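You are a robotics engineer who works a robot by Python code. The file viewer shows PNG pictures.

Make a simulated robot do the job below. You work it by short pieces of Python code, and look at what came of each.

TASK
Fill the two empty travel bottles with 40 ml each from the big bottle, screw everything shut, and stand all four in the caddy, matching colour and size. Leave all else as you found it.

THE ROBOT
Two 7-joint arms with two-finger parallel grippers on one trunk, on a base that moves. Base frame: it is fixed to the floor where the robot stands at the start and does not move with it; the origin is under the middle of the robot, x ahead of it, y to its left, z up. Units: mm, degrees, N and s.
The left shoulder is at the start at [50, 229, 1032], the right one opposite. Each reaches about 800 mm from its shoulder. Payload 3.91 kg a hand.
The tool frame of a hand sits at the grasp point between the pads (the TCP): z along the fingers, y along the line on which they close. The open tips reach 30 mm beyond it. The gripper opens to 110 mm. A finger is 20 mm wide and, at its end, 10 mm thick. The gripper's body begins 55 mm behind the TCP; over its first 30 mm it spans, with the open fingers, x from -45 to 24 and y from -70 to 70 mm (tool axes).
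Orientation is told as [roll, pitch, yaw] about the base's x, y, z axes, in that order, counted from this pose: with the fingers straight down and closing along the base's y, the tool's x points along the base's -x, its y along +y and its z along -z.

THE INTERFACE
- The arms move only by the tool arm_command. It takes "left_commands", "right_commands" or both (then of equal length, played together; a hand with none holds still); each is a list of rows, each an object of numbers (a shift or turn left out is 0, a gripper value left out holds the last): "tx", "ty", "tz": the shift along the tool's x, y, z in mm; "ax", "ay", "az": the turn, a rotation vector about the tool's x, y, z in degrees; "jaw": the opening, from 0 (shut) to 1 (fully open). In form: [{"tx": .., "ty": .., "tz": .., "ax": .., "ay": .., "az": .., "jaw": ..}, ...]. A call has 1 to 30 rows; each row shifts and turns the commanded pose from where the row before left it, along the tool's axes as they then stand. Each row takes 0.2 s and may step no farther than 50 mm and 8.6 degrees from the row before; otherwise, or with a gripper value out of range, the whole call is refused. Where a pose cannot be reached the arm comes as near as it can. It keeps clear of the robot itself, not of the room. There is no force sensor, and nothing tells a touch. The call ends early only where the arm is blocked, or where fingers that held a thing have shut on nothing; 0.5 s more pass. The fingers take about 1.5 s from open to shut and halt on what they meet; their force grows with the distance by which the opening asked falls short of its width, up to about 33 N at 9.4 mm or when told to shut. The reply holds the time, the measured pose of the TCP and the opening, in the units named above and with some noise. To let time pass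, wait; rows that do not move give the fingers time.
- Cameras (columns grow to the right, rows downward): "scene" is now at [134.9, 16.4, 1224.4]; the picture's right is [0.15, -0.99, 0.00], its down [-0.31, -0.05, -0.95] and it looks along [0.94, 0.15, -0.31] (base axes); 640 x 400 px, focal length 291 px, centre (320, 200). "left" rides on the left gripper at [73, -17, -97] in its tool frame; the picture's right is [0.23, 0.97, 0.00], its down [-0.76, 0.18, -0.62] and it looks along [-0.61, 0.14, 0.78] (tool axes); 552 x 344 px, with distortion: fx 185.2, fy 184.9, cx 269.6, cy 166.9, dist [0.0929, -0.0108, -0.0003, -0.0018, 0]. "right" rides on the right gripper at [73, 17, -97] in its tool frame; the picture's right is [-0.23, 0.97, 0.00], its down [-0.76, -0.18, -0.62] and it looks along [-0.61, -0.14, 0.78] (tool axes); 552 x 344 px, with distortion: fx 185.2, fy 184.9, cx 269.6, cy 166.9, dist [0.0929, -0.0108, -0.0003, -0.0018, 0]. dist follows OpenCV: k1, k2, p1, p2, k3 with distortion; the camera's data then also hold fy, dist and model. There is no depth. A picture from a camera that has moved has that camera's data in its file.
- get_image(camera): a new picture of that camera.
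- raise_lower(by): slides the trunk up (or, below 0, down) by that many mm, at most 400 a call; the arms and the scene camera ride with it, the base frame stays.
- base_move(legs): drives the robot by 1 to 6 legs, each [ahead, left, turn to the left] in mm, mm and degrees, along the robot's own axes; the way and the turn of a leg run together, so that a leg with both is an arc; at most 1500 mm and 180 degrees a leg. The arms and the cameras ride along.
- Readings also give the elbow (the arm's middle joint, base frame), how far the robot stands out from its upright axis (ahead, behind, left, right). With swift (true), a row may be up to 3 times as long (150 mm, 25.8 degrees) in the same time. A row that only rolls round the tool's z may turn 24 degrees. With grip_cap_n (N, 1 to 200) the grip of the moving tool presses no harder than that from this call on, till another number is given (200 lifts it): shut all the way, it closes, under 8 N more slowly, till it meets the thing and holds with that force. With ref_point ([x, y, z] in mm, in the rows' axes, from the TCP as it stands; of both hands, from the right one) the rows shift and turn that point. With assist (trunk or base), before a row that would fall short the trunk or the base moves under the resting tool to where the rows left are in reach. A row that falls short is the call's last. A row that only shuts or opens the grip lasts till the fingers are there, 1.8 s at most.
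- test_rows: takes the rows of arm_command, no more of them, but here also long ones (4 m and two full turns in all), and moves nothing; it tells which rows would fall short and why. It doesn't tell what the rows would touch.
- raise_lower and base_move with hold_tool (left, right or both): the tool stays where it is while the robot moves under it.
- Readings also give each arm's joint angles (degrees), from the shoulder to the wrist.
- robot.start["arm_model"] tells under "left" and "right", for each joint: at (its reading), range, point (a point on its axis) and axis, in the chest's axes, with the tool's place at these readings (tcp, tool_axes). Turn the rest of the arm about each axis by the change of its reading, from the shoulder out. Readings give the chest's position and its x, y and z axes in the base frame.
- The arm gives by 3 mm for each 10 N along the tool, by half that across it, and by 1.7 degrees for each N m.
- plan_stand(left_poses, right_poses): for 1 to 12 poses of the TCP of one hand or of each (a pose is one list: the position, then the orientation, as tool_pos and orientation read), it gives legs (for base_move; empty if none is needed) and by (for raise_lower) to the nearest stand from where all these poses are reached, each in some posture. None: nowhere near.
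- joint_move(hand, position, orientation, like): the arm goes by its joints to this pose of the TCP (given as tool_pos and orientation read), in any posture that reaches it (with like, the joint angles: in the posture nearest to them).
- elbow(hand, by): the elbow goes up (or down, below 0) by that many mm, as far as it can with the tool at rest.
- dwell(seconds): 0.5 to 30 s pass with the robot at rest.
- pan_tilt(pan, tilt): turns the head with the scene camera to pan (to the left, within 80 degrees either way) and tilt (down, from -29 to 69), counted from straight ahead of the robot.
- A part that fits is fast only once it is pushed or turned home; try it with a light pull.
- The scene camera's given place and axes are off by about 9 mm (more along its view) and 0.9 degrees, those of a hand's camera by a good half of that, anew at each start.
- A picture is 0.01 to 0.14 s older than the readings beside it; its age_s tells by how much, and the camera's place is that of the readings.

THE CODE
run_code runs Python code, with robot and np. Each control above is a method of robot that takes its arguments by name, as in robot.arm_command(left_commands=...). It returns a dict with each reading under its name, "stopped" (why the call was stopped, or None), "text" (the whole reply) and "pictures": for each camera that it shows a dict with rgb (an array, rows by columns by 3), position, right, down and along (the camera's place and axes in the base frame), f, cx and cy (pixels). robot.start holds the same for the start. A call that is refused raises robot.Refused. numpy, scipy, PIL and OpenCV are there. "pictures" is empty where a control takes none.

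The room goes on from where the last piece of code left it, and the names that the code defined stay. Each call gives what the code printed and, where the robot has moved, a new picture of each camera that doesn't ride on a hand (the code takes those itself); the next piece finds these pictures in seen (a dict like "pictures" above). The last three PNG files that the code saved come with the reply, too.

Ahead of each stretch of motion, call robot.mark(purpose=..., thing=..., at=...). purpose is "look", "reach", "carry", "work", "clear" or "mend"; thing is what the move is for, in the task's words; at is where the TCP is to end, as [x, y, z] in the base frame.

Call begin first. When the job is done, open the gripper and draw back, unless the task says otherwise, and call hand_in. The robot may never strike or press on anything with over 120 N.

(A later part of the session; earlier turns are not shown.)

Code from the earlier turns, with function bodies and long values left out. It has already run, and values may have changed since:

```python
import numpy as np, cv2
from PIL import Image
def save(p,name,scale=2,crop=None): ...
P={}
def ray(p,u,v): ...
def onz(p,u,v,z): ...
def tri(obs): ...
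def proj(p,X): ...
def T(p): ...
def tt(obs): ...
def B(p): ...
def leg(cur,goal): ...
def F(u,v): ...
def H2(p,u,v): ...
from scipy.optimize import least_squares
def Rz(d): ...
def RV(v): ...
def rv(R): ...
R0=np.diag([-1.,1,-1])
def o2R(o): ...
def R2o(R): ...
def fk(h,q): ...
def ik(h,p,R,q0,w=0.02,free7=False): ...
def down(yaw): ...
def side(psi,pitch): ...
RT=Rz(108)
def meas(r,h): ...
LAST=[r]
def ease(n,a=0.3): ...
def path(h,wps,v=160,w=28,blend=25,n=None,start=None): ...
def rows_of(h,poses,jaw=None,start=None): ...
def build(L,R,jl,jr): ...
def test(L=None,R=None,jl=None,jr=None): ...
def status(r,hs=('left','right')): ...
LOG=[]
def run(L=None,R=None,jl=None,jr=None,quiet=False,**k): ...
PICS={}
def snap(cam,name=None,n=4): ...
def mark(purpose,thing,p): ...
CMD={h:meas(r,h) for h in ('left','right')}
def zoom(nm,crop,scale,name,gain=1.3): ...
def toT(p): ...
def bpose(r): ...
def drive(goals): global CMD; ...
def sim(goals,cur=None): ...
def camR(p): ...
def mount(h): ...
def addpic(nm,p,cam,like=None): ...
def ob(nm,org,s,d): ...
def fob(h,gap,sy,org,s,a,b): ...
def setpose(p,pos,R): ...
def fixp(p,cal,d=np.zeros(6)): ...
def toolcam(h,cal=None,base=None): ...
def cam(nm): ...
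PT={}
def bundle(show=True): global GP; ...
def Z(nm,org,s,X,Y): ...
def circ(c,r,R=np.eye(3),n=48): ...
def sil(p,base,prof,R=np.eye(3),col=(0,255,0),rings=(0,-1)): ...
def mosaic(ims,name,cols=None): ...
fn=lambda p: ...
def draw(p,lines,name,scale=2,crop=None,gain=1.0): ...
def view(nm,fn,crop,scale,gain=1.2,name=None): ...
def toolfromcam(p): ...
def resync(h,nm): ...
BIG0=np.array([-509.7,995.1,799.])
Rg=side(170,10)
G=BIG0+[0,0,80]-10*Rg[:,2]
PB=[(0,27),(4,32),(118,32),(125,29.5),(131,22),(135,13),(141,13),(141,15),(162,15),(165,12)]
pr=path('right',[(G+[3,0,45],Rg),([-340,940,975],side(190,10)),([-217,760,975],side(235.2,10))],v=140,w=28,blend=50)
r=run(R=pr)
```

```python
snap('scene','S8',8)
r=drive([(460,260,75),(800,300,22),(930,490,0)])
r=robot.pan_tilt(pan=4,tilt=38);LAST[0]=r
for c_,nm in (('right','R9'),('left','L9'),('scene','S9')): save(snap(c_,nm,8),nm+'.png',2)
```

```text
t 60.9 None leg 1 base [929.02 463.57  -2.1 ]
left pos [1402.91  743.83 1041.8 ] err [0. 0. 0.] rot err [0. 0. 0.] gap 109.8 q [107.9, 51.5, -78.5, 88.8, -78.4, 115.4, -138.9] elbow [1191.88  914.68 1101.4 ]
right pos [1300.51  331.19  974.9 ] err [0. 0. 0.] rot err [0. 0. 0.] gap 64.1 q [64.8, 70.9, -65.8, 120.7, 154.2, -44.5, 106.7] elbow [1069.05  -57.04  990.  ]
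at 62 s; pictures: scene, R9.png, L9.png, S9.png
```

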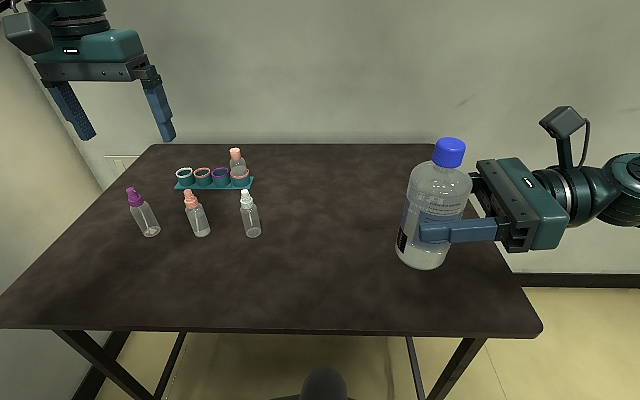

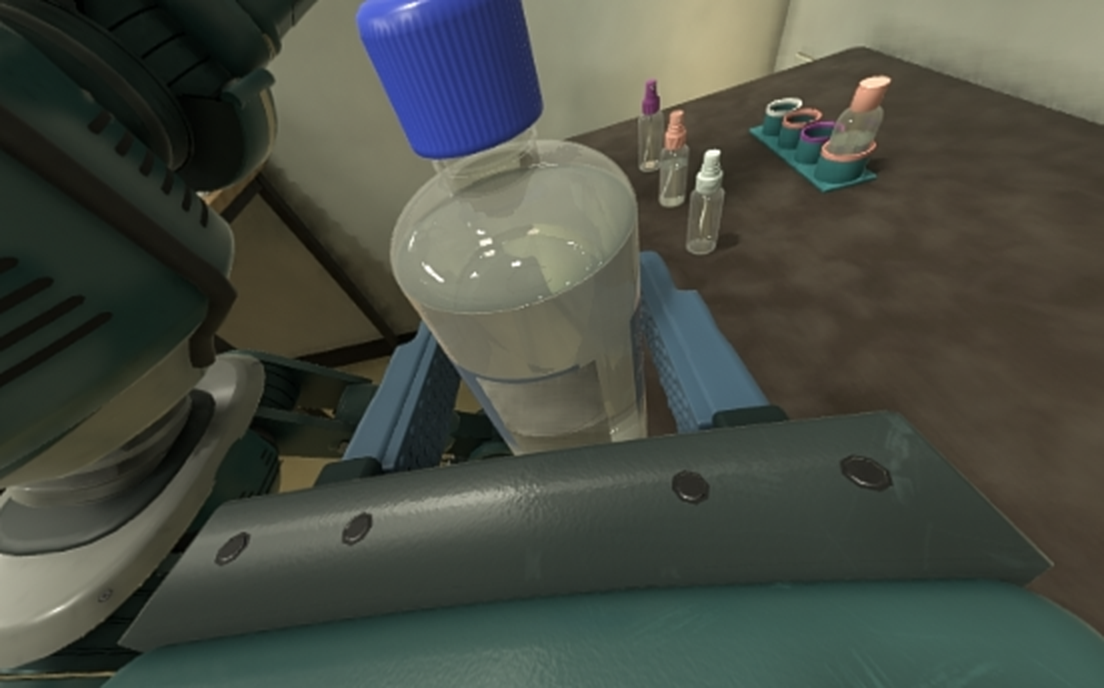

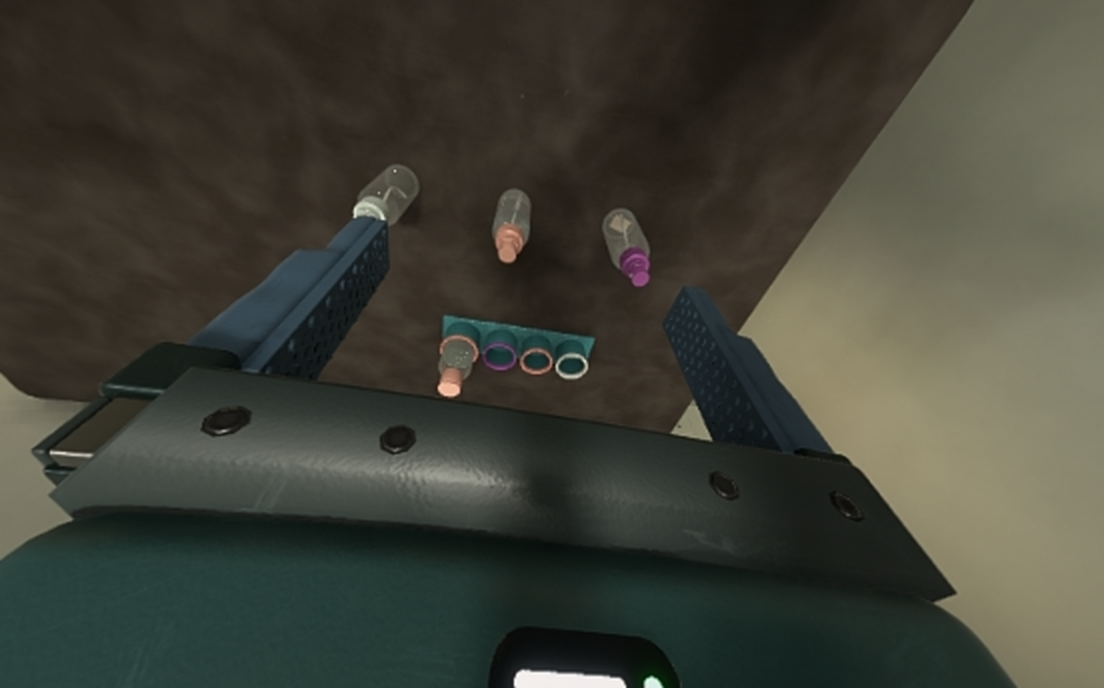

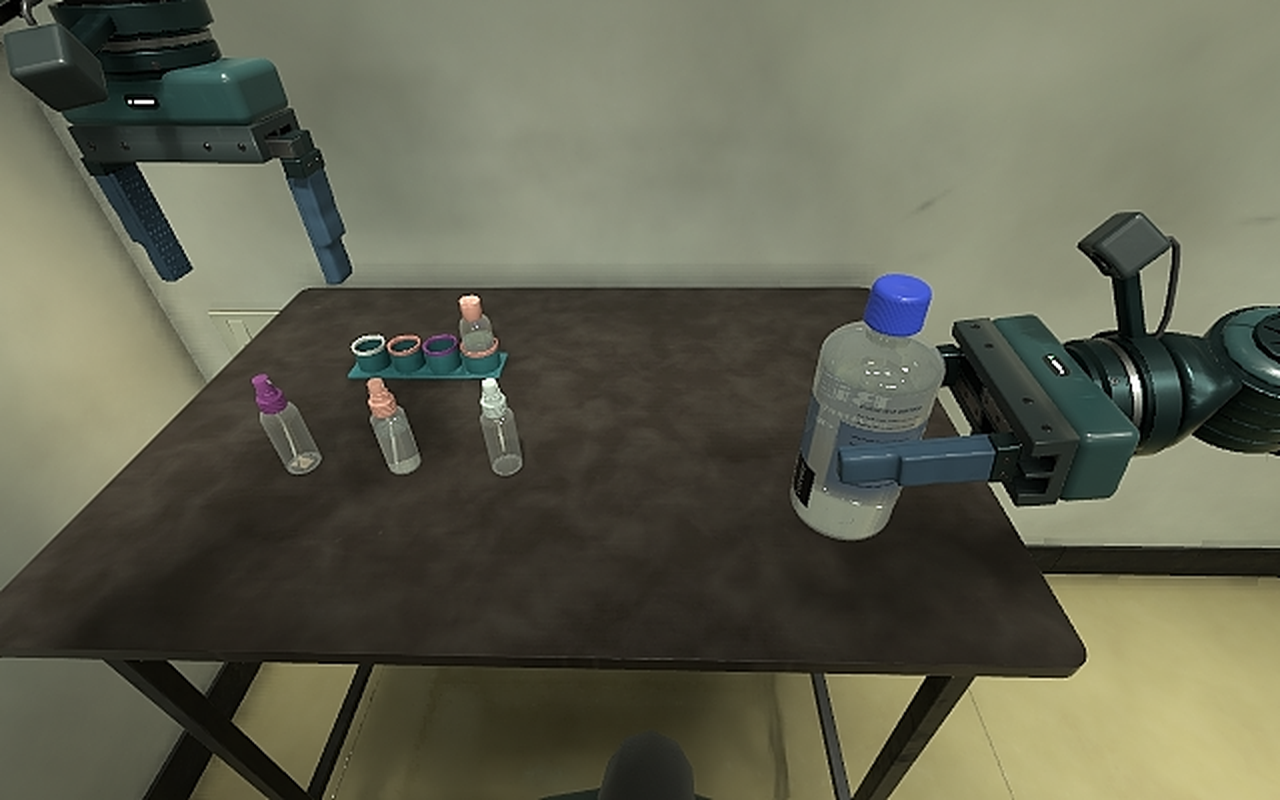

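```python
from scipy.ndimage import map_coordinates, gaussian_filter
def find_edges(p,X,k=2.5,pol=0,ch=None):
    uv=proj(p,X);t=np.gradient(uv,axis=0);t/=np.linalg.norm(t,axis=1)[:,None]+1e-9;n=np.stack([-t[:,1],t[:,0]],1)
    s=np.arange(-k,k+.01,.1);img=p['rgbf'] if 'rgbf' in p else p['rgb'].astype(float)
    img=np.sqrt(np.maximum(img,0))*16
    def samp(off):
        Q=uv[:,None,:]+(s+off)[None,:,None]*n[:,None,:]
        return np.mean([np.stack([map_coordinates(img[...,c],[Q[...,1]+a*t[:,1:2],Q[...,0]+a*t[:,0:1]],order=3,mode='nearest') for c in range(3)],-1) for a in (-.7,0,.7)],0)
    g=samp(.6)-samp(-.6)
    m=np.linalg.norm(g,axis=2) if pol==0 else pol*(g.sum(2)/1.73 if ch is None else g@np.array(ch))
    i=m.argmax(1);st=m.max(1);E=uv+s[i][:,None]*n
    ok=(i>0)&(i<len(s)-1)&(st>4)&(E[:,0]>1)&(E[:,1]>1)&(E[:,0]<img.shape[1]-2)&(E[:,1]<img.shape[0]-2)
    return E,n,ok
def side_line(p,base,R,h0,h1,r_,sg,n=10,r1=None):
    o=R.T@(p['position']-base);D=np.hypot(o[0],o[1]);a=np.arctan2(o[1],o[0])+sg*np.arccos(min(1,r_/D))
    return np.array([base+R@[q*np.cos(a),q*np.sin(a),h] for h,q in zip(np.linspace(h0,h1,n),np.linspace(r_,r1 or r_,n))])
def arc(p,base,R,h,r_,a0=-70,a1=70,n=12):
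    o=R.T@(p['position']-base);a=np.arctan2(o[1],o[0])+np.radians(np.linspace(a0,a1,n))
    return base+np.stack([r_*np.cos(a),r_*np.sin(a),h+0*a],1)@R.T
def fit(curves,x0,sd,ks=(3,2,1.5),show=True):
    """curves(x)-> list of (cam, X, pol, weight); x0 dict, sd dict of free parameters"""
    names=list(sd);x=dict(x0)
    for k in ks:
        ed=[find_edges(c[0],c[1],k,c[2]) for c in curves(x)]
        def res(v,split=False):
            y=dict(x);y.update(zip(names,v));o=[(((proj(c[0],c[1])-E)*n).sum(1))[ok]*(1 if split else c[3]/0.3) for c,(E,n,ok) in zip(curves(y),ed)]
            return o if split else np.concatenate(o+[np.array([(y[a]-x0[a])/sd[a] for a in names])])
        s=least_squares(res,[x[a] for a in names],loss='soft_l1');x.update(zip(names,map(float,s.x)))
    e=np.sqrt(np.diag(np.linalg.inv(s.jac.T@s.jac)))
    if show:
        print(', '.join(f'{a}={x[a]:.2f}({b:.2f})' for a,b in zip(names,e)))
        print('  res',' '.join(f'{len(o)}:{o.mean():.2f}/{o.std():.2f}' if len(o) else '0' for o in res(s.x,True)))
    return x
def over(curves,x,p): return [(c[1],(0,255,0)) for c in curves(x) if c[0] is p]
def intool(nm,h):
    """camera of picture nm expressed in the tool frame of hand h"""
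    p=PICS[nm]
    if p['cam']==h: return toolcam(h,base=p)
    t,R=p['best'][h] if 'best' in p else p['meas'][h];c_=cam(nm);return setpose(c_,R.T@(c_['position']-t),R.T@camR(c_))
resync('right','R9');resync('left','L9');PICS['S9']['best']=dict(CMD)
a_,A_=toolfromcam(PICS['R8']);PICS['S8']['best']={'right':((a_+PICS['S8']['meas']['right'][0])/2,A_)}
UP=side(90,10).T   # world axes in the tool frame
cR,cS,cS8=intool('R9','right'),intool('S9','right'),intool('S8','right')
def bigpose(x):
    R=UP@RV([x['ax'],x['ay'],0]);return UP@np.array([x['x'],x['y'],0])+R[:,2]*x['z'],R
def cv_big(x):
    b,R=bigpose(x);o=[]
    for p,w in ((cR,1),(cS,.4),(cS8,.4)):
        o+=[(p,side_line(p,b,R,x['hc']+2,x['hc']+17,x['rc'],sg,r1=x['rc1']),0,w) for sg in (1,-1)]
        o+=[(p,arc(p,b,R,x['hc'],x['rc']),0,w)]
    o+=[(cR,side_line(cR,b,R,95,120,x['rb'],sg),0,1) for sg in (1,-1)]+[(cR,side_line(cR,b,R,15,55,x['rb'],sg),0,1) for sg in (1,-1)]
    o+=[(cS,side_line(cS,b,R,10,118,x['rb'],-1),0,.4),(cS,side_line(cS,b,R,8,30,x['rb'],1),0,.4),(cS,side_line(cS,b,R,75,112,x['rb'],1),0,.4)]
    return o
xb=fit(cv_big,dict(x=0,y=10.5,z=-81.7,ax=0,ay=0,hc=143,rc=14.5,rc1=14.5,rb=32.5),dict(x=1,y=3,ax=1,ay=1,hc=5,rc=2,rc1=2,rb=1))
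b_,R_=bigpose(xb)
PB=[(0,28),(1.5,31),(5,32.5),(122,32.5),(127,30),(131,24),(134,14),(136,12.5),(143,12.5),(143,14.5),(161,14.5),(165,11)]
mosaic([view(cR,lambda p:over(cv_big,xb,p),(165,0,345,240),4),view(cS,lambda p:over(cv_big,xb,p)+[(circ(b_+R_[:,2]*h,r_,R_),(255,0,0)) for h,r_ in (PB[1],PB[-1],(118,32))],(385,130,485,280),6.4)],'z1.png')
```

```text
x=0.14(0.05), y=8.99(0.15), ax=-0.19(0.11), ay=-0.17(0.04), hc=144.62(0.07), rc=14.17(0.05), rc1=13.88(0.06), rb=31.87(0.06)
  res 8:-0.02/0.05 10:-0.02/0.04 12:0.01/0.14 10:0.18/0.10 10:0.58/0.29 12:-0.38/0.20 10:-0.62/0.11 10:-0.85/0.10 12:0.28/0.35 10:0.03/0.15 10:-0.08/0.09 10:-0.05/0.19 8:0.22/0.17 10:0.15/0.32 10:0.37/0.22 10:0.04/0.44
at 62 s; pictures: z1.png
```

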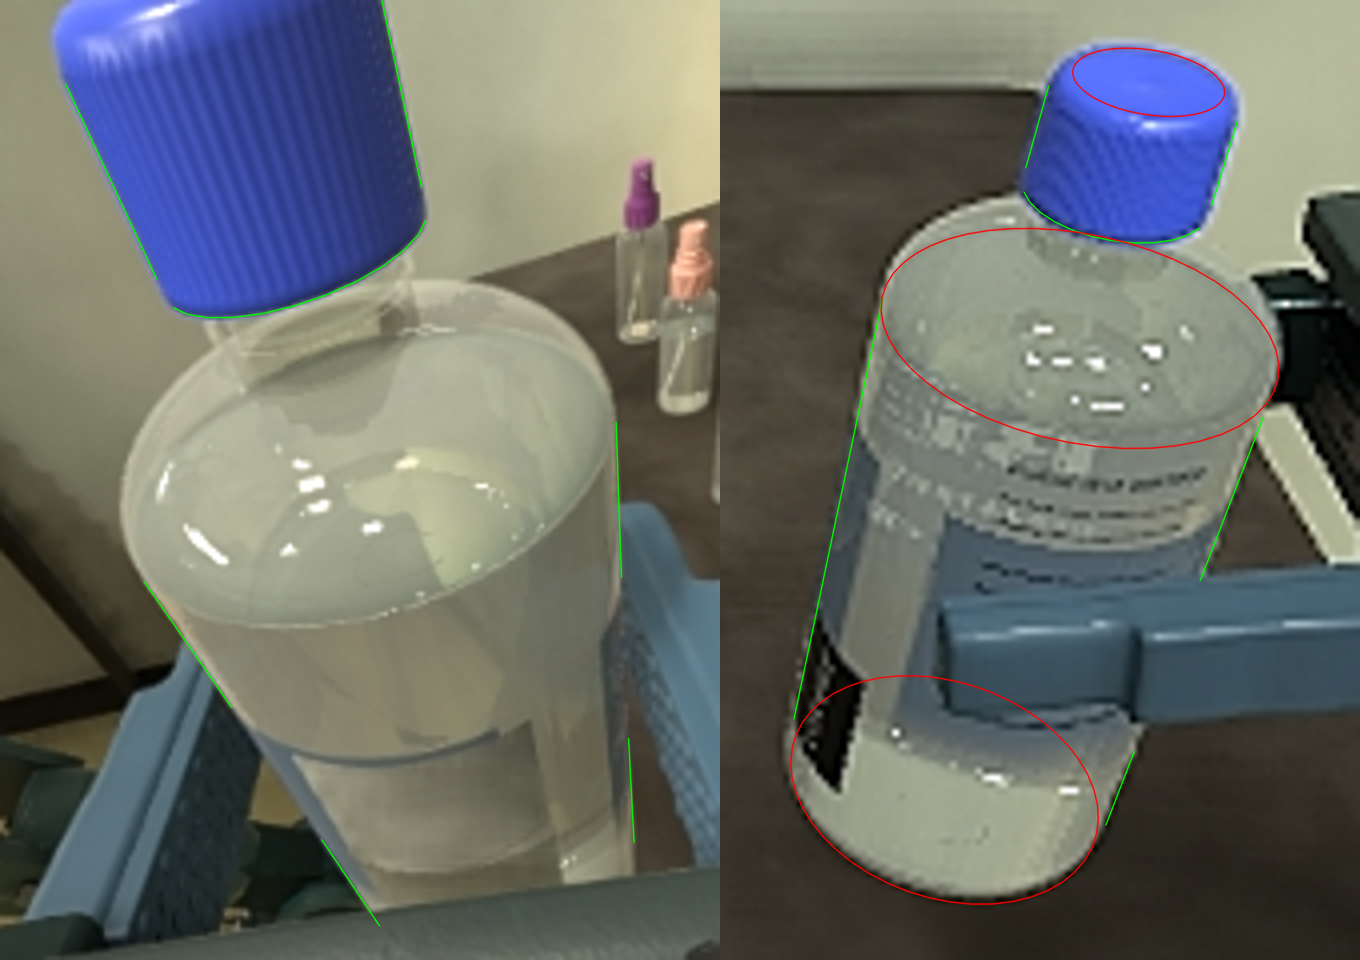

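```python
def ortho(nm,z,x0,x1,y0,y1,st=1.5):
    p=cam(nm);xs,ys=np.meshgrid(np.arange(x0,x1,st),np.arange(y0,y1,st),indexing='ij')
    uv=proj(p,np.stack([xs.ravel(),ys.ravel(),np.full(xs.size,z)],1));g=map_coordinates(p['rgbf'].mean(2),[uv[:,1],uv[:,0]],order=1).reshape(xs.shape)
    g=np.log(g+1);g=gaussian_filter(g,1.5)-gaussian_filter(g,7);return g/g.std()
for a,b,box in (('L9','R9',(1500,1620,380,560)),('L9','S9',(1360,1560,420,570)),('L0','R1',(1290,1390,480,620)),('L0','R0',(1290,1420,440,570)),('L9','S2',(1350,1440,560,900)),('L2','L0',(1510,1600,760,950))):
    zs=np.arange(748,765,.5);cc=[np.mean(ortho(a,z,*box)*ortho(b,z,*box)) for z in zs];print(a,b,zs[np.argmax(cc)],round(max(cc),2))
print([onz(*Z('S9',(0,0),2,u,v),756) for u,v in [(0,650),(640,661),(1040,668)]])
fn=lambda p:[(PT[k][None],(255,255,0)) for k in ('wt','pt','ut','dt','wr','pr','ur','FL','FR','BR')]
mosaic([view('L9',fn,(170,75,335,205),4,1.4),view('R9',fn,(310,30,455,135),4,1.2),view('S9',fn,(115,140,275,245),4)],'z1.png',2)
C=RT@np.array(r['chest position']);qL=np.array(r['left_joint angles']);qR=np.array(r['right_joint angles']);HD=Rz(bpose(r)[2])
def ikT(h,p,R,q0,**k):
    q,e_=ik(h,HD.T@(np.array(p)-C),HD.T@R,q0,**k);return q,round(e_,1),HD@fk(h,q)[2][3]+C
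for p in [(1430,480,935),(1430,480,990),(1470,842,860),(1312,500,860),(1312,500,960),(1400,580,790)]:
    print(p,ikT('left',p,down(0),qL,free7=True))
```

```text
L9 R9 756.5 0.31
L9 S9 751.0 0.13
L0 R1 764.5 -0.01
L0 R0 755.0 0.07
L9 S2 755.0 0.15
L2 L0 754.5 0.22
[array([1254.38,  987.88,  756.  ]), array([1260.65,  474.06,  756.  ]), array([1264.26,  169.73,  756.  ])]
(1430, 480, 935) (array([  97.68,   14.77,  -83.95,   77.75,  -84.35,   99.35, -114.05]), np.float64(0.0), array([1291.24,  741.88, 1074.37]))
(1430, 480, 990) (array([ 103.24,   13.12,  -82.1 ,   73.35,  -80.46,  103.97, -115.59]), np.float64(0.0), array([1286.73,  733.3 , 1104.41]))
(1470, 842, 860) (array([  90.48,   56.51,  -87.28,   76.02,  -90.5 ,   93.1 , -158.39]), np.float64(0.0), array([1184.12,  933.67, 1034.04]))
(1312, 500, 860) (array([ 89.32,  25.55, -85.81, 111.11, -89.16,  93.86, -92.33]), np.float64(0.0), array([1279.79,  798.23, 1029.6 ]))
(1312, 500, 960) (array([102.44,  24.54, -81.84, 106.82, -75.13,  99.24, -93.6 ]), np.float64(0.0), array([1274.11,  793.48, 1096.82]))
(1400, 580, 790) (array([  82.13,   34.79,  -88.92,   97.9 ,  -96.87,   87.51, -114.7 ]), np.float64(0.0), array([1256.72,  843.87,  995.49]))
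at 62 s; pictures: z1.png
```

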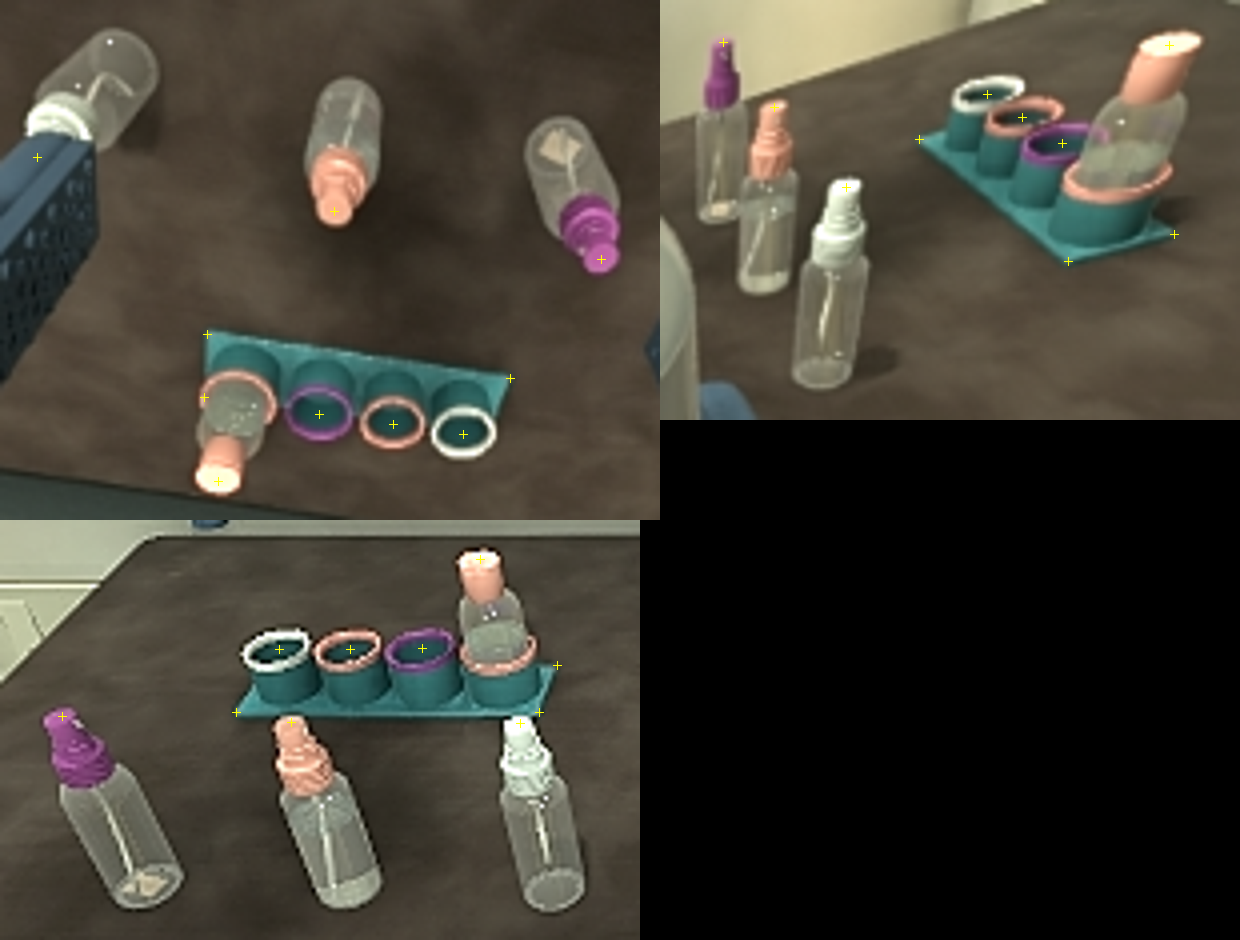

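```python
ZT=755.3;K=np.array([1440,470,ZT]);W=np.array([1312,470,ZT]);RS=side(90,10)
GK=K+[0,-9.3,81.0]
pr=path('right',[(GK+[0,0,32],RS),(GK,RS)],v=90,blend=25)
pl=path('left',[(K+[0,0,235],down(-45)),(K+[0,0,208],down(-50))],n=len(pr)+1)
test(L=pl,R=pr)
mark('carry','big bottle',GK)
r=run(L=pl,R=pr,jl={4:50})
def snapall(k,n=8):
    for c_,a in (('right','R'),('left','L'),('scene','S')): snap(c_,a+str(k),n)
    best={}
    for h,a in (('right','R'),('left','L')):
        p=PICS[a+str(k)];x,A=toolfromcam(p);y,Bm=p['meas'][h];best[h]=((x+y)/2,A@RV(rv(A.T@Bm)/2))
        print(h,'best-cmd',best[h][0]-CMD[h][0],rv(best[h][1]@CMD[h][1].T))
    for a in 'RLS': PICS[a+str(k)]['best']=best
    return best
bst=snapall(10)
def world(h,b,R,best): t,Q=best[h];return t+Q@b,Q@R
bw,Rw=world('right',*bigpose(xb),bst);print(bw,Rw[:,2]*57.3,bw+Rw[:,2]*155)
fn=lambda p:sil(p,bw,PB,Rw,rings=(1,-3,-1))
view('L10',fn,None,2.2,1.4,'z1.png');view('R10',fn,None,2.2,1.2,'z2.png');
```

```text
every row is in reach
NOTE None {"left joints allow a turn about the tool's z of": [0.0, -360.0], "right joints allow a turn about the tool's z of": [90.0, -280.0]}
t 65.3
left pos [1438.8   469.28  963.5 ] err [-1.2  -0.72  0.2 ] rot err [0.08 0.06 0.2 ] gap 49.7 q [105.0, 11.8, -90.2, 71.6, -76.8, 97.4, -167.1] elbow [1284.37  725.5  1110.7 ]
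right pos [1440.32  461.05  837.4 ] err [0.32 0.35 1.1 ] rot err [0.2  0.05 0.1 ] gap 64.1 q [58.1, 29.8, -69.0, 78.3, 141.1, -48.7, 96.1] elbow [1206.78   86.34  889.8 ]
right best-cmd [ 0.05 -0.07  1.57] [0.16 0.06 0.05]
left best-cmd [-0.99 -0.94  0.35] [0.09 0.16 0.18]
[1440.34  469.57  756.19] [-0.11  0.03 57.3 ] [1440.04  469.65  911.19]
at 65 s; pictures: scene, z1.png, z2.png
```

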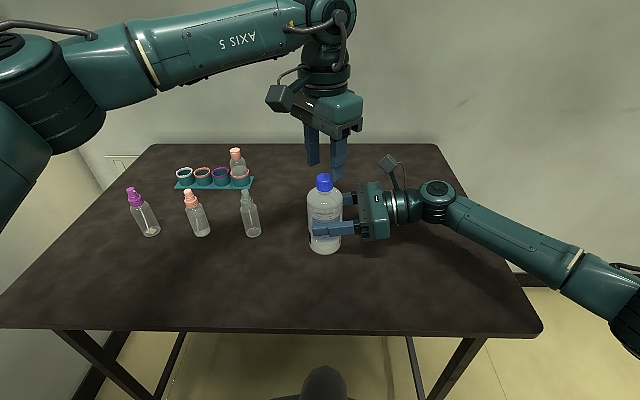

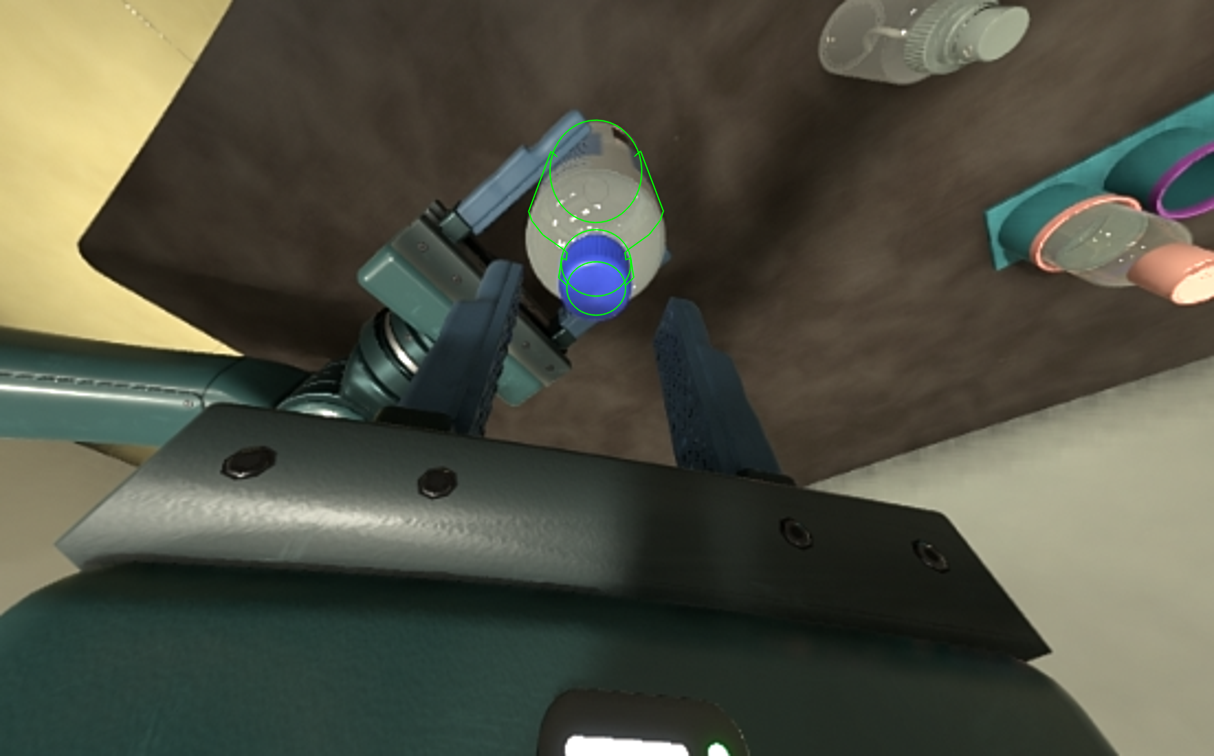

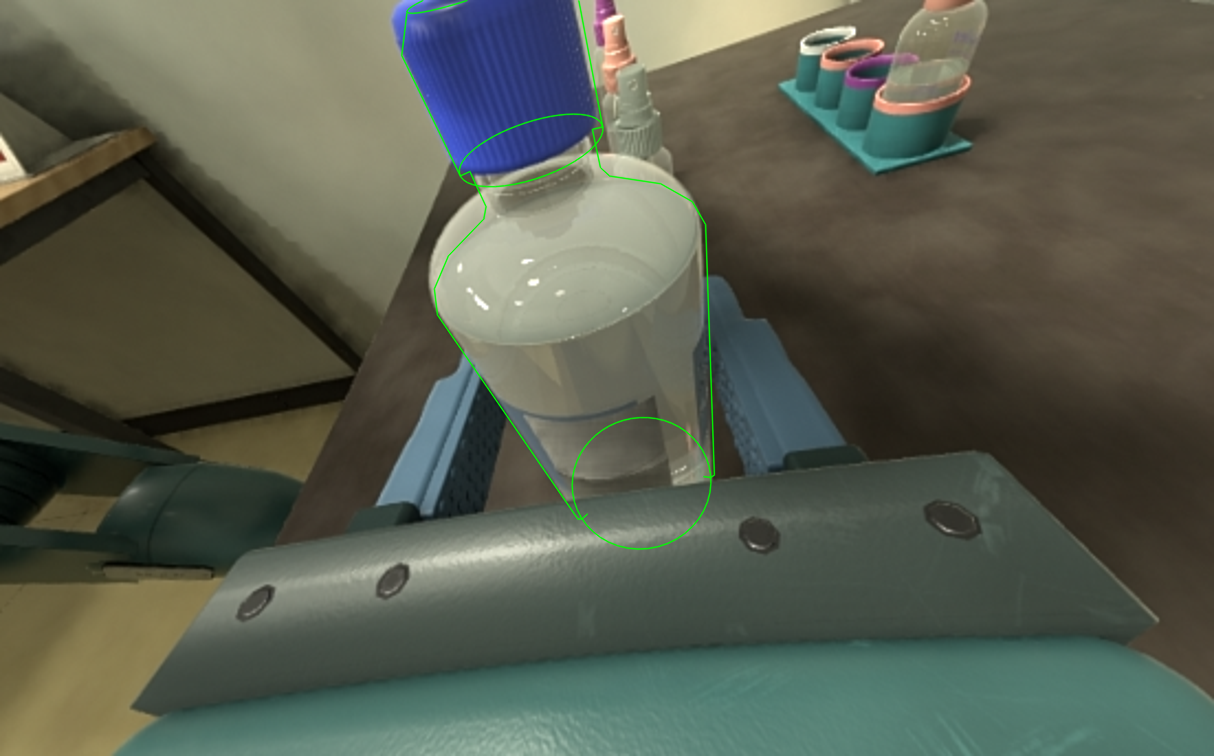

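```python
PB=[(0.7,28),(2,31),(5,32),(124,32),(128,30),(132,24),(135,14),(137,12),(144.6,12),(144.6,14.17),(162,13.9),(166,10.5)]
cL=intool('L10','left');DN=down(0).T
t,Q=bst['left'];print('pred',R0@(Q.T@(bw+Rw[:,2]*144.6-t)))
def cv_cap(x):
    b=DN@np.array([x['x'],x['y'],x['z']])
    return [(cL,arc(cL,b,DN,0,14.17,-75,75),0,1),(cL,arc(cL,b,DN,x['ht'],x['rt'],95,265),0,.5)]+[(cL,side_line(cL,b,DN,1,16,14.17,s,r1=13.9,n=6),0,1) for s in (1,-1)]
v=R0@(Q.T@(bw+Rw[:,2]*144.6-t))
xc=fit(cv_cap,dict(x=v[0],y=v[1],z=v[2],ht=19,rt=13.6),dict(x=2,y=2,z=.01,ht=2,rt=1))
xc2=fit(cv_cap,dict(x=v[0],y=v[1],z=v[2],ht=19,rt=13.6),dict(x=2,y=2,z=3,ht=2,rt=1))
def fingers(gap): return [(np.array([[GP[0],s*(gap/2+GP[6]),-40],[GP[0],s*(gap/2+GP[6]),GP[1]],[-GP[0],s*(gap/2+GP[6]),GP[1]],[-GP[0],s*(gap/2+GP[6]),-40]]),(255,255,0)) for s in (1,-1)]
view(cL,lambda p:over(cv_cap,xc,p)+fingers(50),(205,85,335,185),9,1.6,'z1.png');
```

```text
pred [  0.42   1.25 -62.86]
x=1.23(0.10), y=1.37(0.07), z=-62.86(0.01), ht=18.38(1.04), rt=13.76(0.44)
  res 12:0.04/0.11 12:0.02/0.37 6:-0.12/0.16 6:0.06/0.13
x=0.95(0.34), y=1.31(0.11), z=-62.05(1.01), ht=18.14(1.09), rt=13.70(0.44)
  res 12:0.03/0.11 12:0.02/0.37 6:-0.06/0.15 6:0.01/0.09
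at 65 s; pictures: z1.png
```

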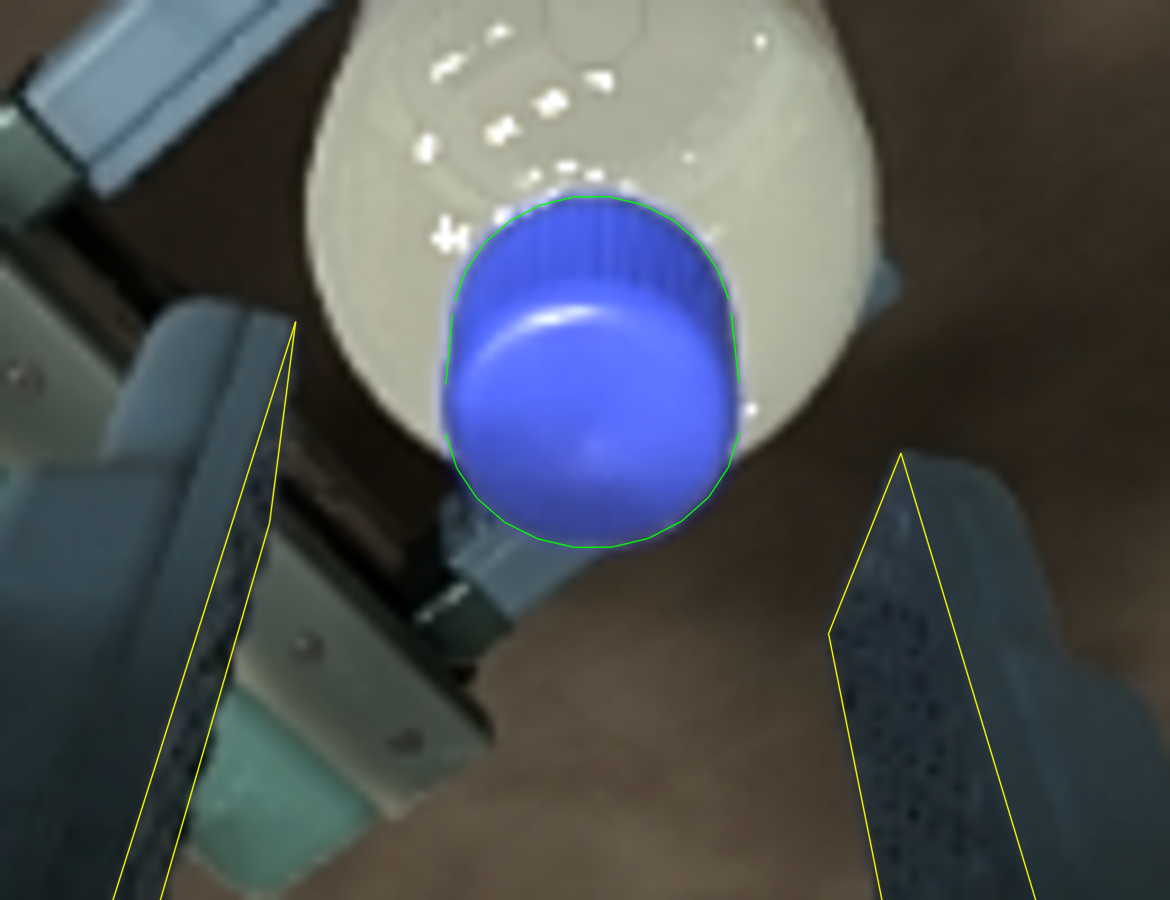

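```python
pc=CMD['left'][0]+Rz(-50)@np.array([1.0,1.3,-31])
mark('reach','cap of the big bottle',pc)
pl=path('left',[(pc,down(-50))],v=40);pl+=[pl[-1]]
r=run(L=pl,jl={len(pl)-1:0},grip_cap_n=200)
CAPPOSE0=CMD['left']
bst=snapall(11)
mosaic([view('L11',None,(205,95,335,215),5,1.6),view('R11',None,(165,0,295,120),5,1.2)],'z1.png')
def twist(yaw0,yaw1,dz,n=None,start=None):
    p0=(start or CMD['left'])[0];n=n or max(3,int(np.ceil(abs(yaw1-yaw0)/14)))
    return [(p0+[0,0,dz*u],down(yaw0+(yaw1-yaw0)*u)) for u in ease(n,0.25)]
tw=twist(-50,280,3.0);print(len(tw),max(abs(a['az']) for a in rows_of('left',tw)));test(L=tw)
```

```text
NOTE None {"left joints allow a turn about the tool's z of": [0.0, -360.0]}
t 67.5
left pos [1439.66  469.88  933.1 ] err [-1.98 -0.19  0.8 ] rot err [0.09 0.21 0.3 ] gap 27.2 q [102.1, 12.5, -91.5, 73.5, -78.7, 94.6, -166.4] elbow [1287.61  727.18 1095.4 ]
right best-cmd [ 0.03 -0.19  1.51] [0.1  0.09 0.08]
left best-cmd [-1.68 -0.8   0.53] [0.09 0.25 0.22]
24 17.891566265061105
every row is in reach
at 68 s; pictures: scene, z1.png
```

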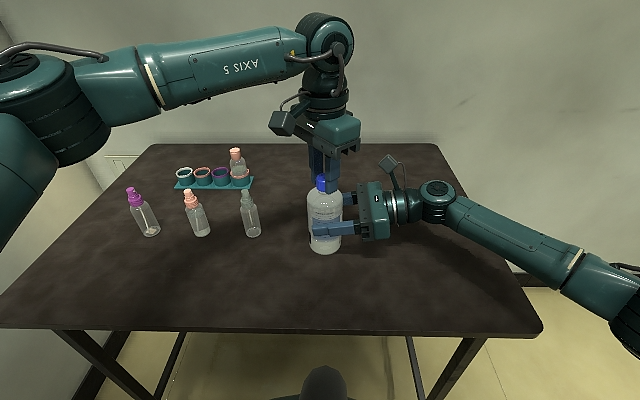

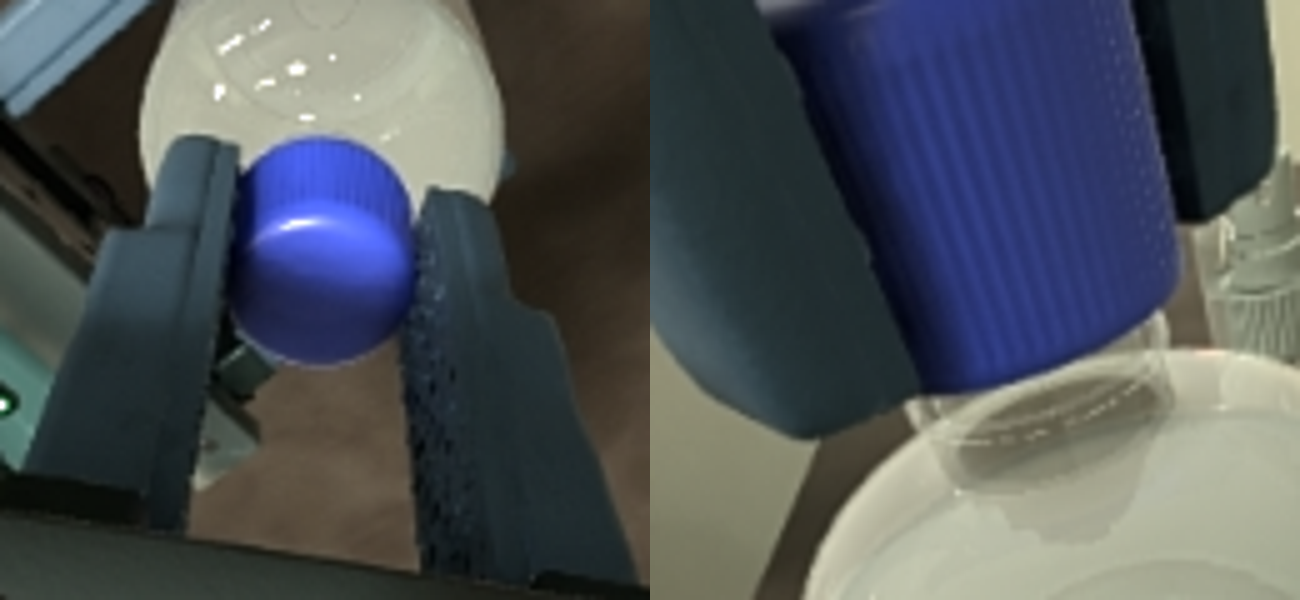

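```python
def run(L=None,R=None,jl=None,jr=None,quiet=False,**k):
    kw,full=build(L,R,jl,jr);n=len(next(iter(kw.values())))
    for i in range(0,n,30):
        r=robot.arm_command(**{a:b[i:i+30] for a,b in kw.items()},**k)
        for h in full: CMD[h]=full[h][min(i+29,n-1)]
        LAST[0]=r;LOG.append(({a:b for a,b in r.items() if a!='pictures'},dict(CMD)))
        extra={a:b for a,b in r.items() if a not in robot.start and 'joints allow' not in a}
        if r['stopped'] or extra: print('NOTE',r['stopped'],extra)
        if r['stopped']: status(r);raise RuntimeError('stopped')
    if not quiet: print('t',r['t']);status(r,list(full))
    return r
def capR(nm,h0,a0=-40,a1=40):
    p=intool(nm,'right');b,R=bigpose(xb)
    cv=lambda x:[(p,arc(p,b,R,x['h'],14.17,a0,a1),0,1)]
    return fit(cv,dict(h=h0),dict(h=5),ks=(5,2))['h']
def capL(nm):
    p=intool(nm,'left')
    def cv(x):
        b=DN@np.array([x['x'],x['y'],x['z']])
        return [(p,arc(p,b,DN,0,14.17,-65,65),0,1),(p,arc(p,b,DN,18.2,13.7,115,245),0,.5)]
    return fit(cv,dict(x=0,y=0,z=-31.5),dict(x=2,y=2,z=.01))
capL('L11');capR('R11',144.6)
mark('work','unscrew the cap of the big bottle',tw[-1][0])
r=run(L=tw)
bst=snapall(12);capL('L12');capR('R12',147.6)
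mosaic([view('L12',None,(205,95,335,215),5,1.6),view('R12',None,(165,0,295,120),5,1.2)],'z1.png')
```

```text
x=1.24(0.09), y=-0.13(0.12), z=-31.50(0.01)
  res 12:-0.01/0.15 10:-0.14/0.43
h=144.65(0.03)
  res 12:-0.03/0.19
t 72.6
left pos [1440.29  468.92  935.7 ] err [-1.35 -1.15  0.4 ] rot err [0.18 0.13 0.  ] gap 26.9 q [121.4, 6.5, -122.2, 73.2, -50.9, 76.5, 154.7] elbow [1256.55  701.11 1184.4 ]
right best-cmd [ 0.92 -1.35  1.59] [ 0.24 -0.05  0.06]
left best-cmd [-0.86 -1.27  0.23] [ 0.21  0.17 -0.01]
x=1.46(0.09), y=-0.06(0.12), z=-31.50(0.01)
  res 12:-0.08/0.12 11:-0.69/0.51
h=147.66(0.03)
  res 12:0.00/0.10
at 73 s; pictures: scene, z1.png
```

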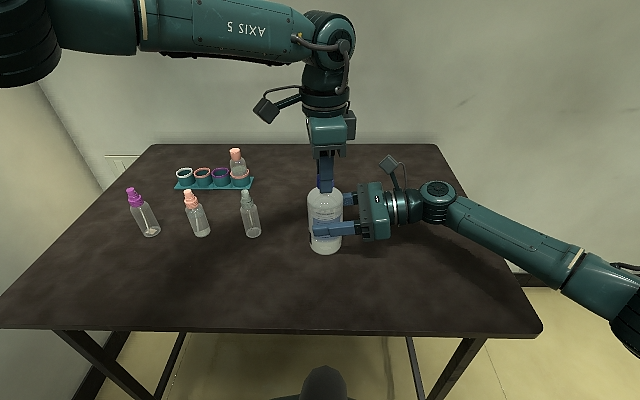

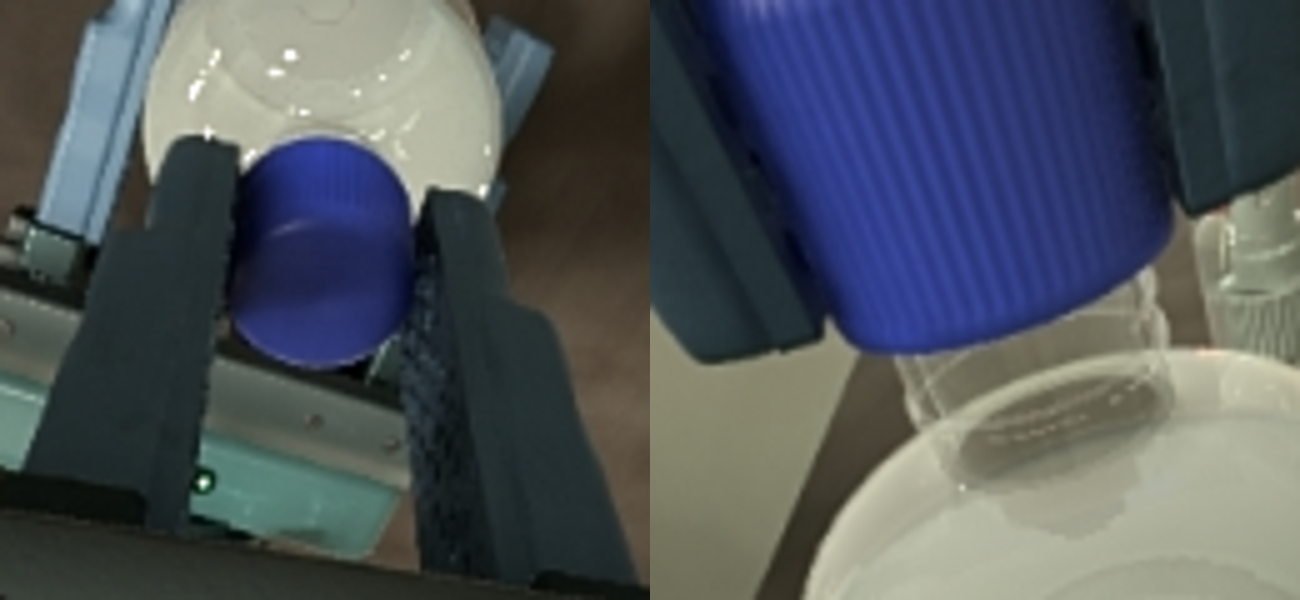

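```python
r=run(L=twist(280,286,3.0,n=3))
bst=snapall(13);capL('L13');capR('R13',149.2)
mosaic([view('L13',None,(205,95,335,215),5,1.6),view('R13',None,(165,0,295,120),5,1.2)],'z1.png')
```

```text
t 73.6
left pos [1439.19  470.36  937.1 ] err [-2.45  0.29 -1.2 ] rot err [ 0.19  0.05 -0.2 ] gap 26.9 q [122.2, 6.4, -123.0, 73.4, -50.0, 76.1, 160.2] elbow [1257.13  698.99 1187.6 ]
right best-cmd [ 0.14 -0.63  3.35] [ 0.31 -0.02  0.19]
left best-cmd [-1.53 -0.9  -0.61] [ 0.16  0.04 -0.19]
x=1.44(0.09), y=-0.09(0.12), z=-31.50(0.01)
  res 12:-0.07/0.13 12:-0.59/0.55
h=147.72(0.03)
  res 12:-0.00/0.10
at 74 s; pictures: scene, z1.png
```

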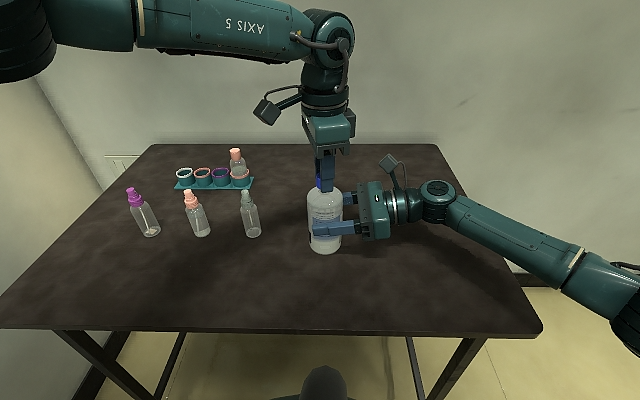

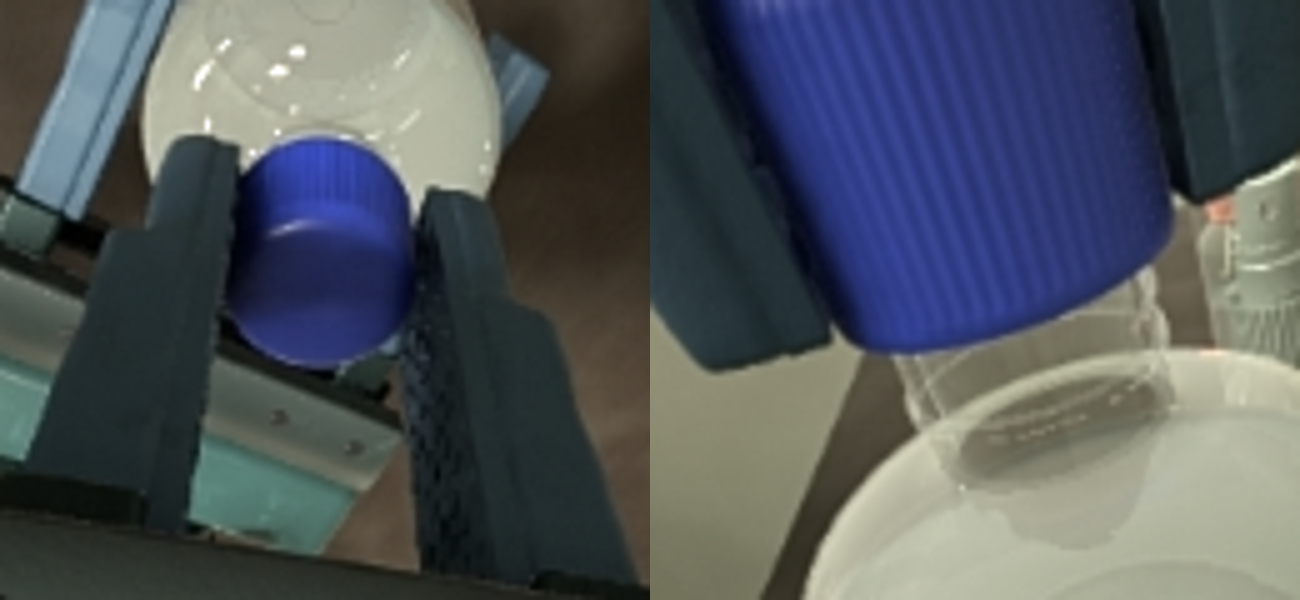

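```python
def rewind(yaw0,yaw1,ptarget,gap):
    p0=CMD['left'][0];n=int(np.ceil(abs(yaw1-yaw0)/18))
    ps=[CMD['left']]+[(p0+(ptarget-p0)*u,down(yaw0+(yaw1-yaw0)*u)) for u in ease(n,0.22)];ps+=[ps[-1]]
    return run(L=ps,jl={0:gap,len(ps)-1:0})
pc=CAPPOSE0[0]+Rz(-50)@np.array([1.1,0,3.1])
r=rewind(286,-50,pc,38)
bst=snapall(14,4);capL('L14');capR('R14',147.7)
r=run(L=twist(-50,280,5.0))
bst=snapall(15);capL('L15');capR('R15',151.7)
mosaic([view('L15',None,(205,95,335,215),5,1.6),view('R15',None,(165,0,295,120),5,1.2)],'z1.png')
```

```text
t 79.7
left pos [1440.64  469.14  937.5 ] err [-1.71 -0.08  2.1 ] rot err [-0.13  0.15  0.1 ] gap 27.1 q [102.6, 12.2, -91.4, 72.9, -78.3, 94.8, -166.8] elbow [1286.88  727.47 1101.1 ]
right best-cmd [0.93 0.17 1.56] [0.05 0.25 0.12]
left best-cmd [-1.65 -0.12  1.87] [-0.12  0.17  0.14]
x=-0.77(0.08), y=-0.37(0.12), z=-31.50(0.01)
  res 12:0.04/0.12 11:0.23/0.64
h=147.70(0.03)
  res 12:0.00/0.10
t 84.9
left pos [1441.12  469.93  941.6 ] err [-1.23  0.7   1.2 ] rot err [-0.13  0.18 -0.2 ] gap 27.1 q [121.7, 6.7, -121.7, 72.5, -50.6, 77.3, 154.1] elbow [1257.58  699.55 1185.5 ]
right best-cmd [1.26 0.14 1.49] [0.   0.08 0.13]
left best-cmd [-1.57 -0.52  2.07] [-0.15  0.21 -0.2 ]
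x=-0.69(0.08), y=-0.30(0.12), z=-31.50(0.01)
  res 12:-0.02/0.19 11:-0.01/0.42
h=152.33(0.04)
  res 12:0.02/0.47
at 85 s; pictures: scene, z1.png
```

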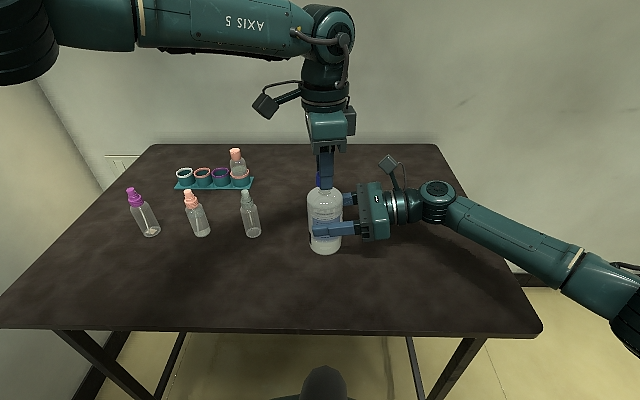

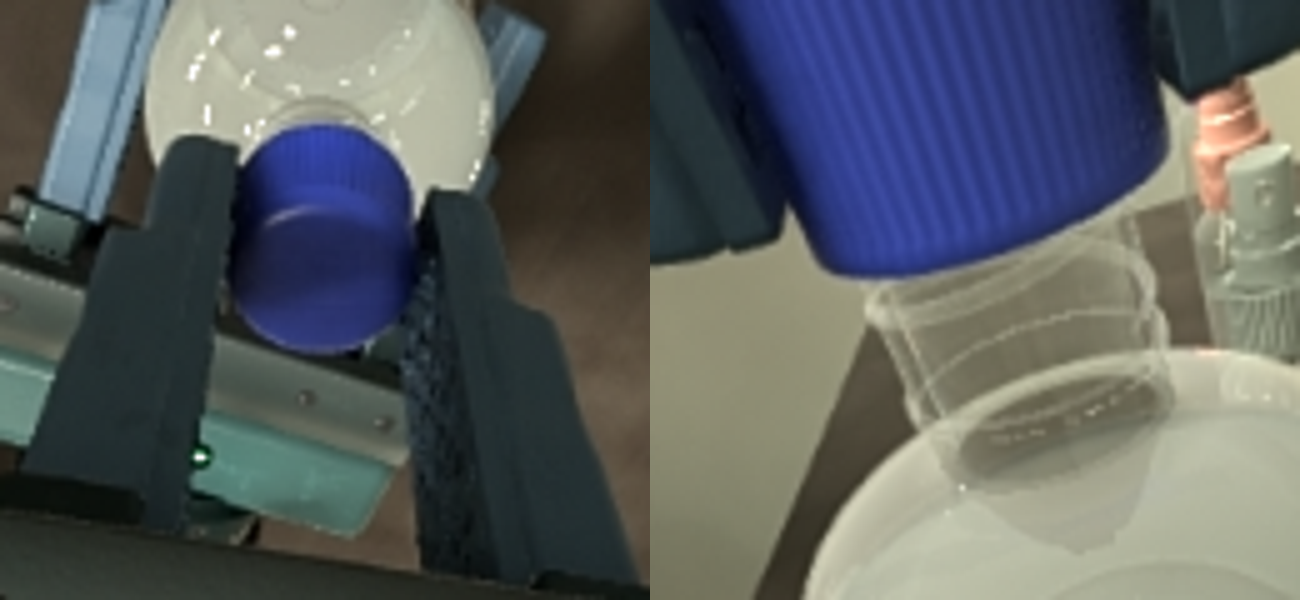

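```python
YAW=[280.]
def dpath(wps,v=130,w=75,blend=25,n=None,start=None):
    """fingers-down path through (p,yaw) way points"""
    p0,y0=start or (CMD['left'][0],YAW[0])
    assert start or np.linalg.norm(rv(CMD['left'][1].T@down(y0)))<.5
    X=np.array([np.r_[p0,y0]]+[np.r_[p,y] for p,y in wps],float)
    d=[max(np.linalg.norm(X[i+1,:3]-X[i,:3]),abs(X[i+1,3]-X[i,3])*v/w,1e-3) for i in range(len(X)-1)];s=np.r_[0,np.cumsum(d)]
    lin=lambda u:np.array([np.interp(u,s,X[:,k]) for k in range(4)])
    def at(u):
        for i in range(1,len(s)-1):
            b=min(blend,d[i-1]/2,d[i]/2)
            if abs(u-s[i])<b:
                t=(u-s[i]+b)/(2*b);return (1-t)**2*lin(s[i]-b)+2*t*(1-t)*X[i]+t*t*lin(s[i]+b)
        return lin(u)
    n=n or max(2,int(np.ceil(s[-1]/v/0.2)));YAW[0]=X[-1,3]
    return [(x[:3],down(x[3])) for x in (at(u) for u in ease(n)*s[-1])]
CAPPARK=np.array([1335,640,787.8]);CAPFREE=CMD['left'][0].copy()
pl=dpath([(CMD['left'][0]+[0,0,32],275),(CMD['left'][0]+[-55,85,20],215),(CAPPARK+[0,0,30],122),(CAPPARK,120)],v=90,blend=40)
mark('carry','cap of the big bottle',CAPPARK)
r=run(L=pl)
bst=snapall(16)
b_,R_=bigpose(xb)
mosaic([view('L16',None,(205,95,335,215),5,1.6),view('R16',None,(165,0,335,170),6,1.2)],'z1.png')
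view('S16',None,(296,168,356,262),10,1.3,'z2.png');
```

```text
Traceback (most recent call last):
  File "code39", line 21, in <module>
    r=run(L=pl)
  File "code36", line 5, in run
    r=robot.arm_command(**{a:b[i:i+30] for a,b in kw.items()},**k)
Refused: row 5 steps farther than a row can; nothing moved
at 85 s; pictures: scene
```

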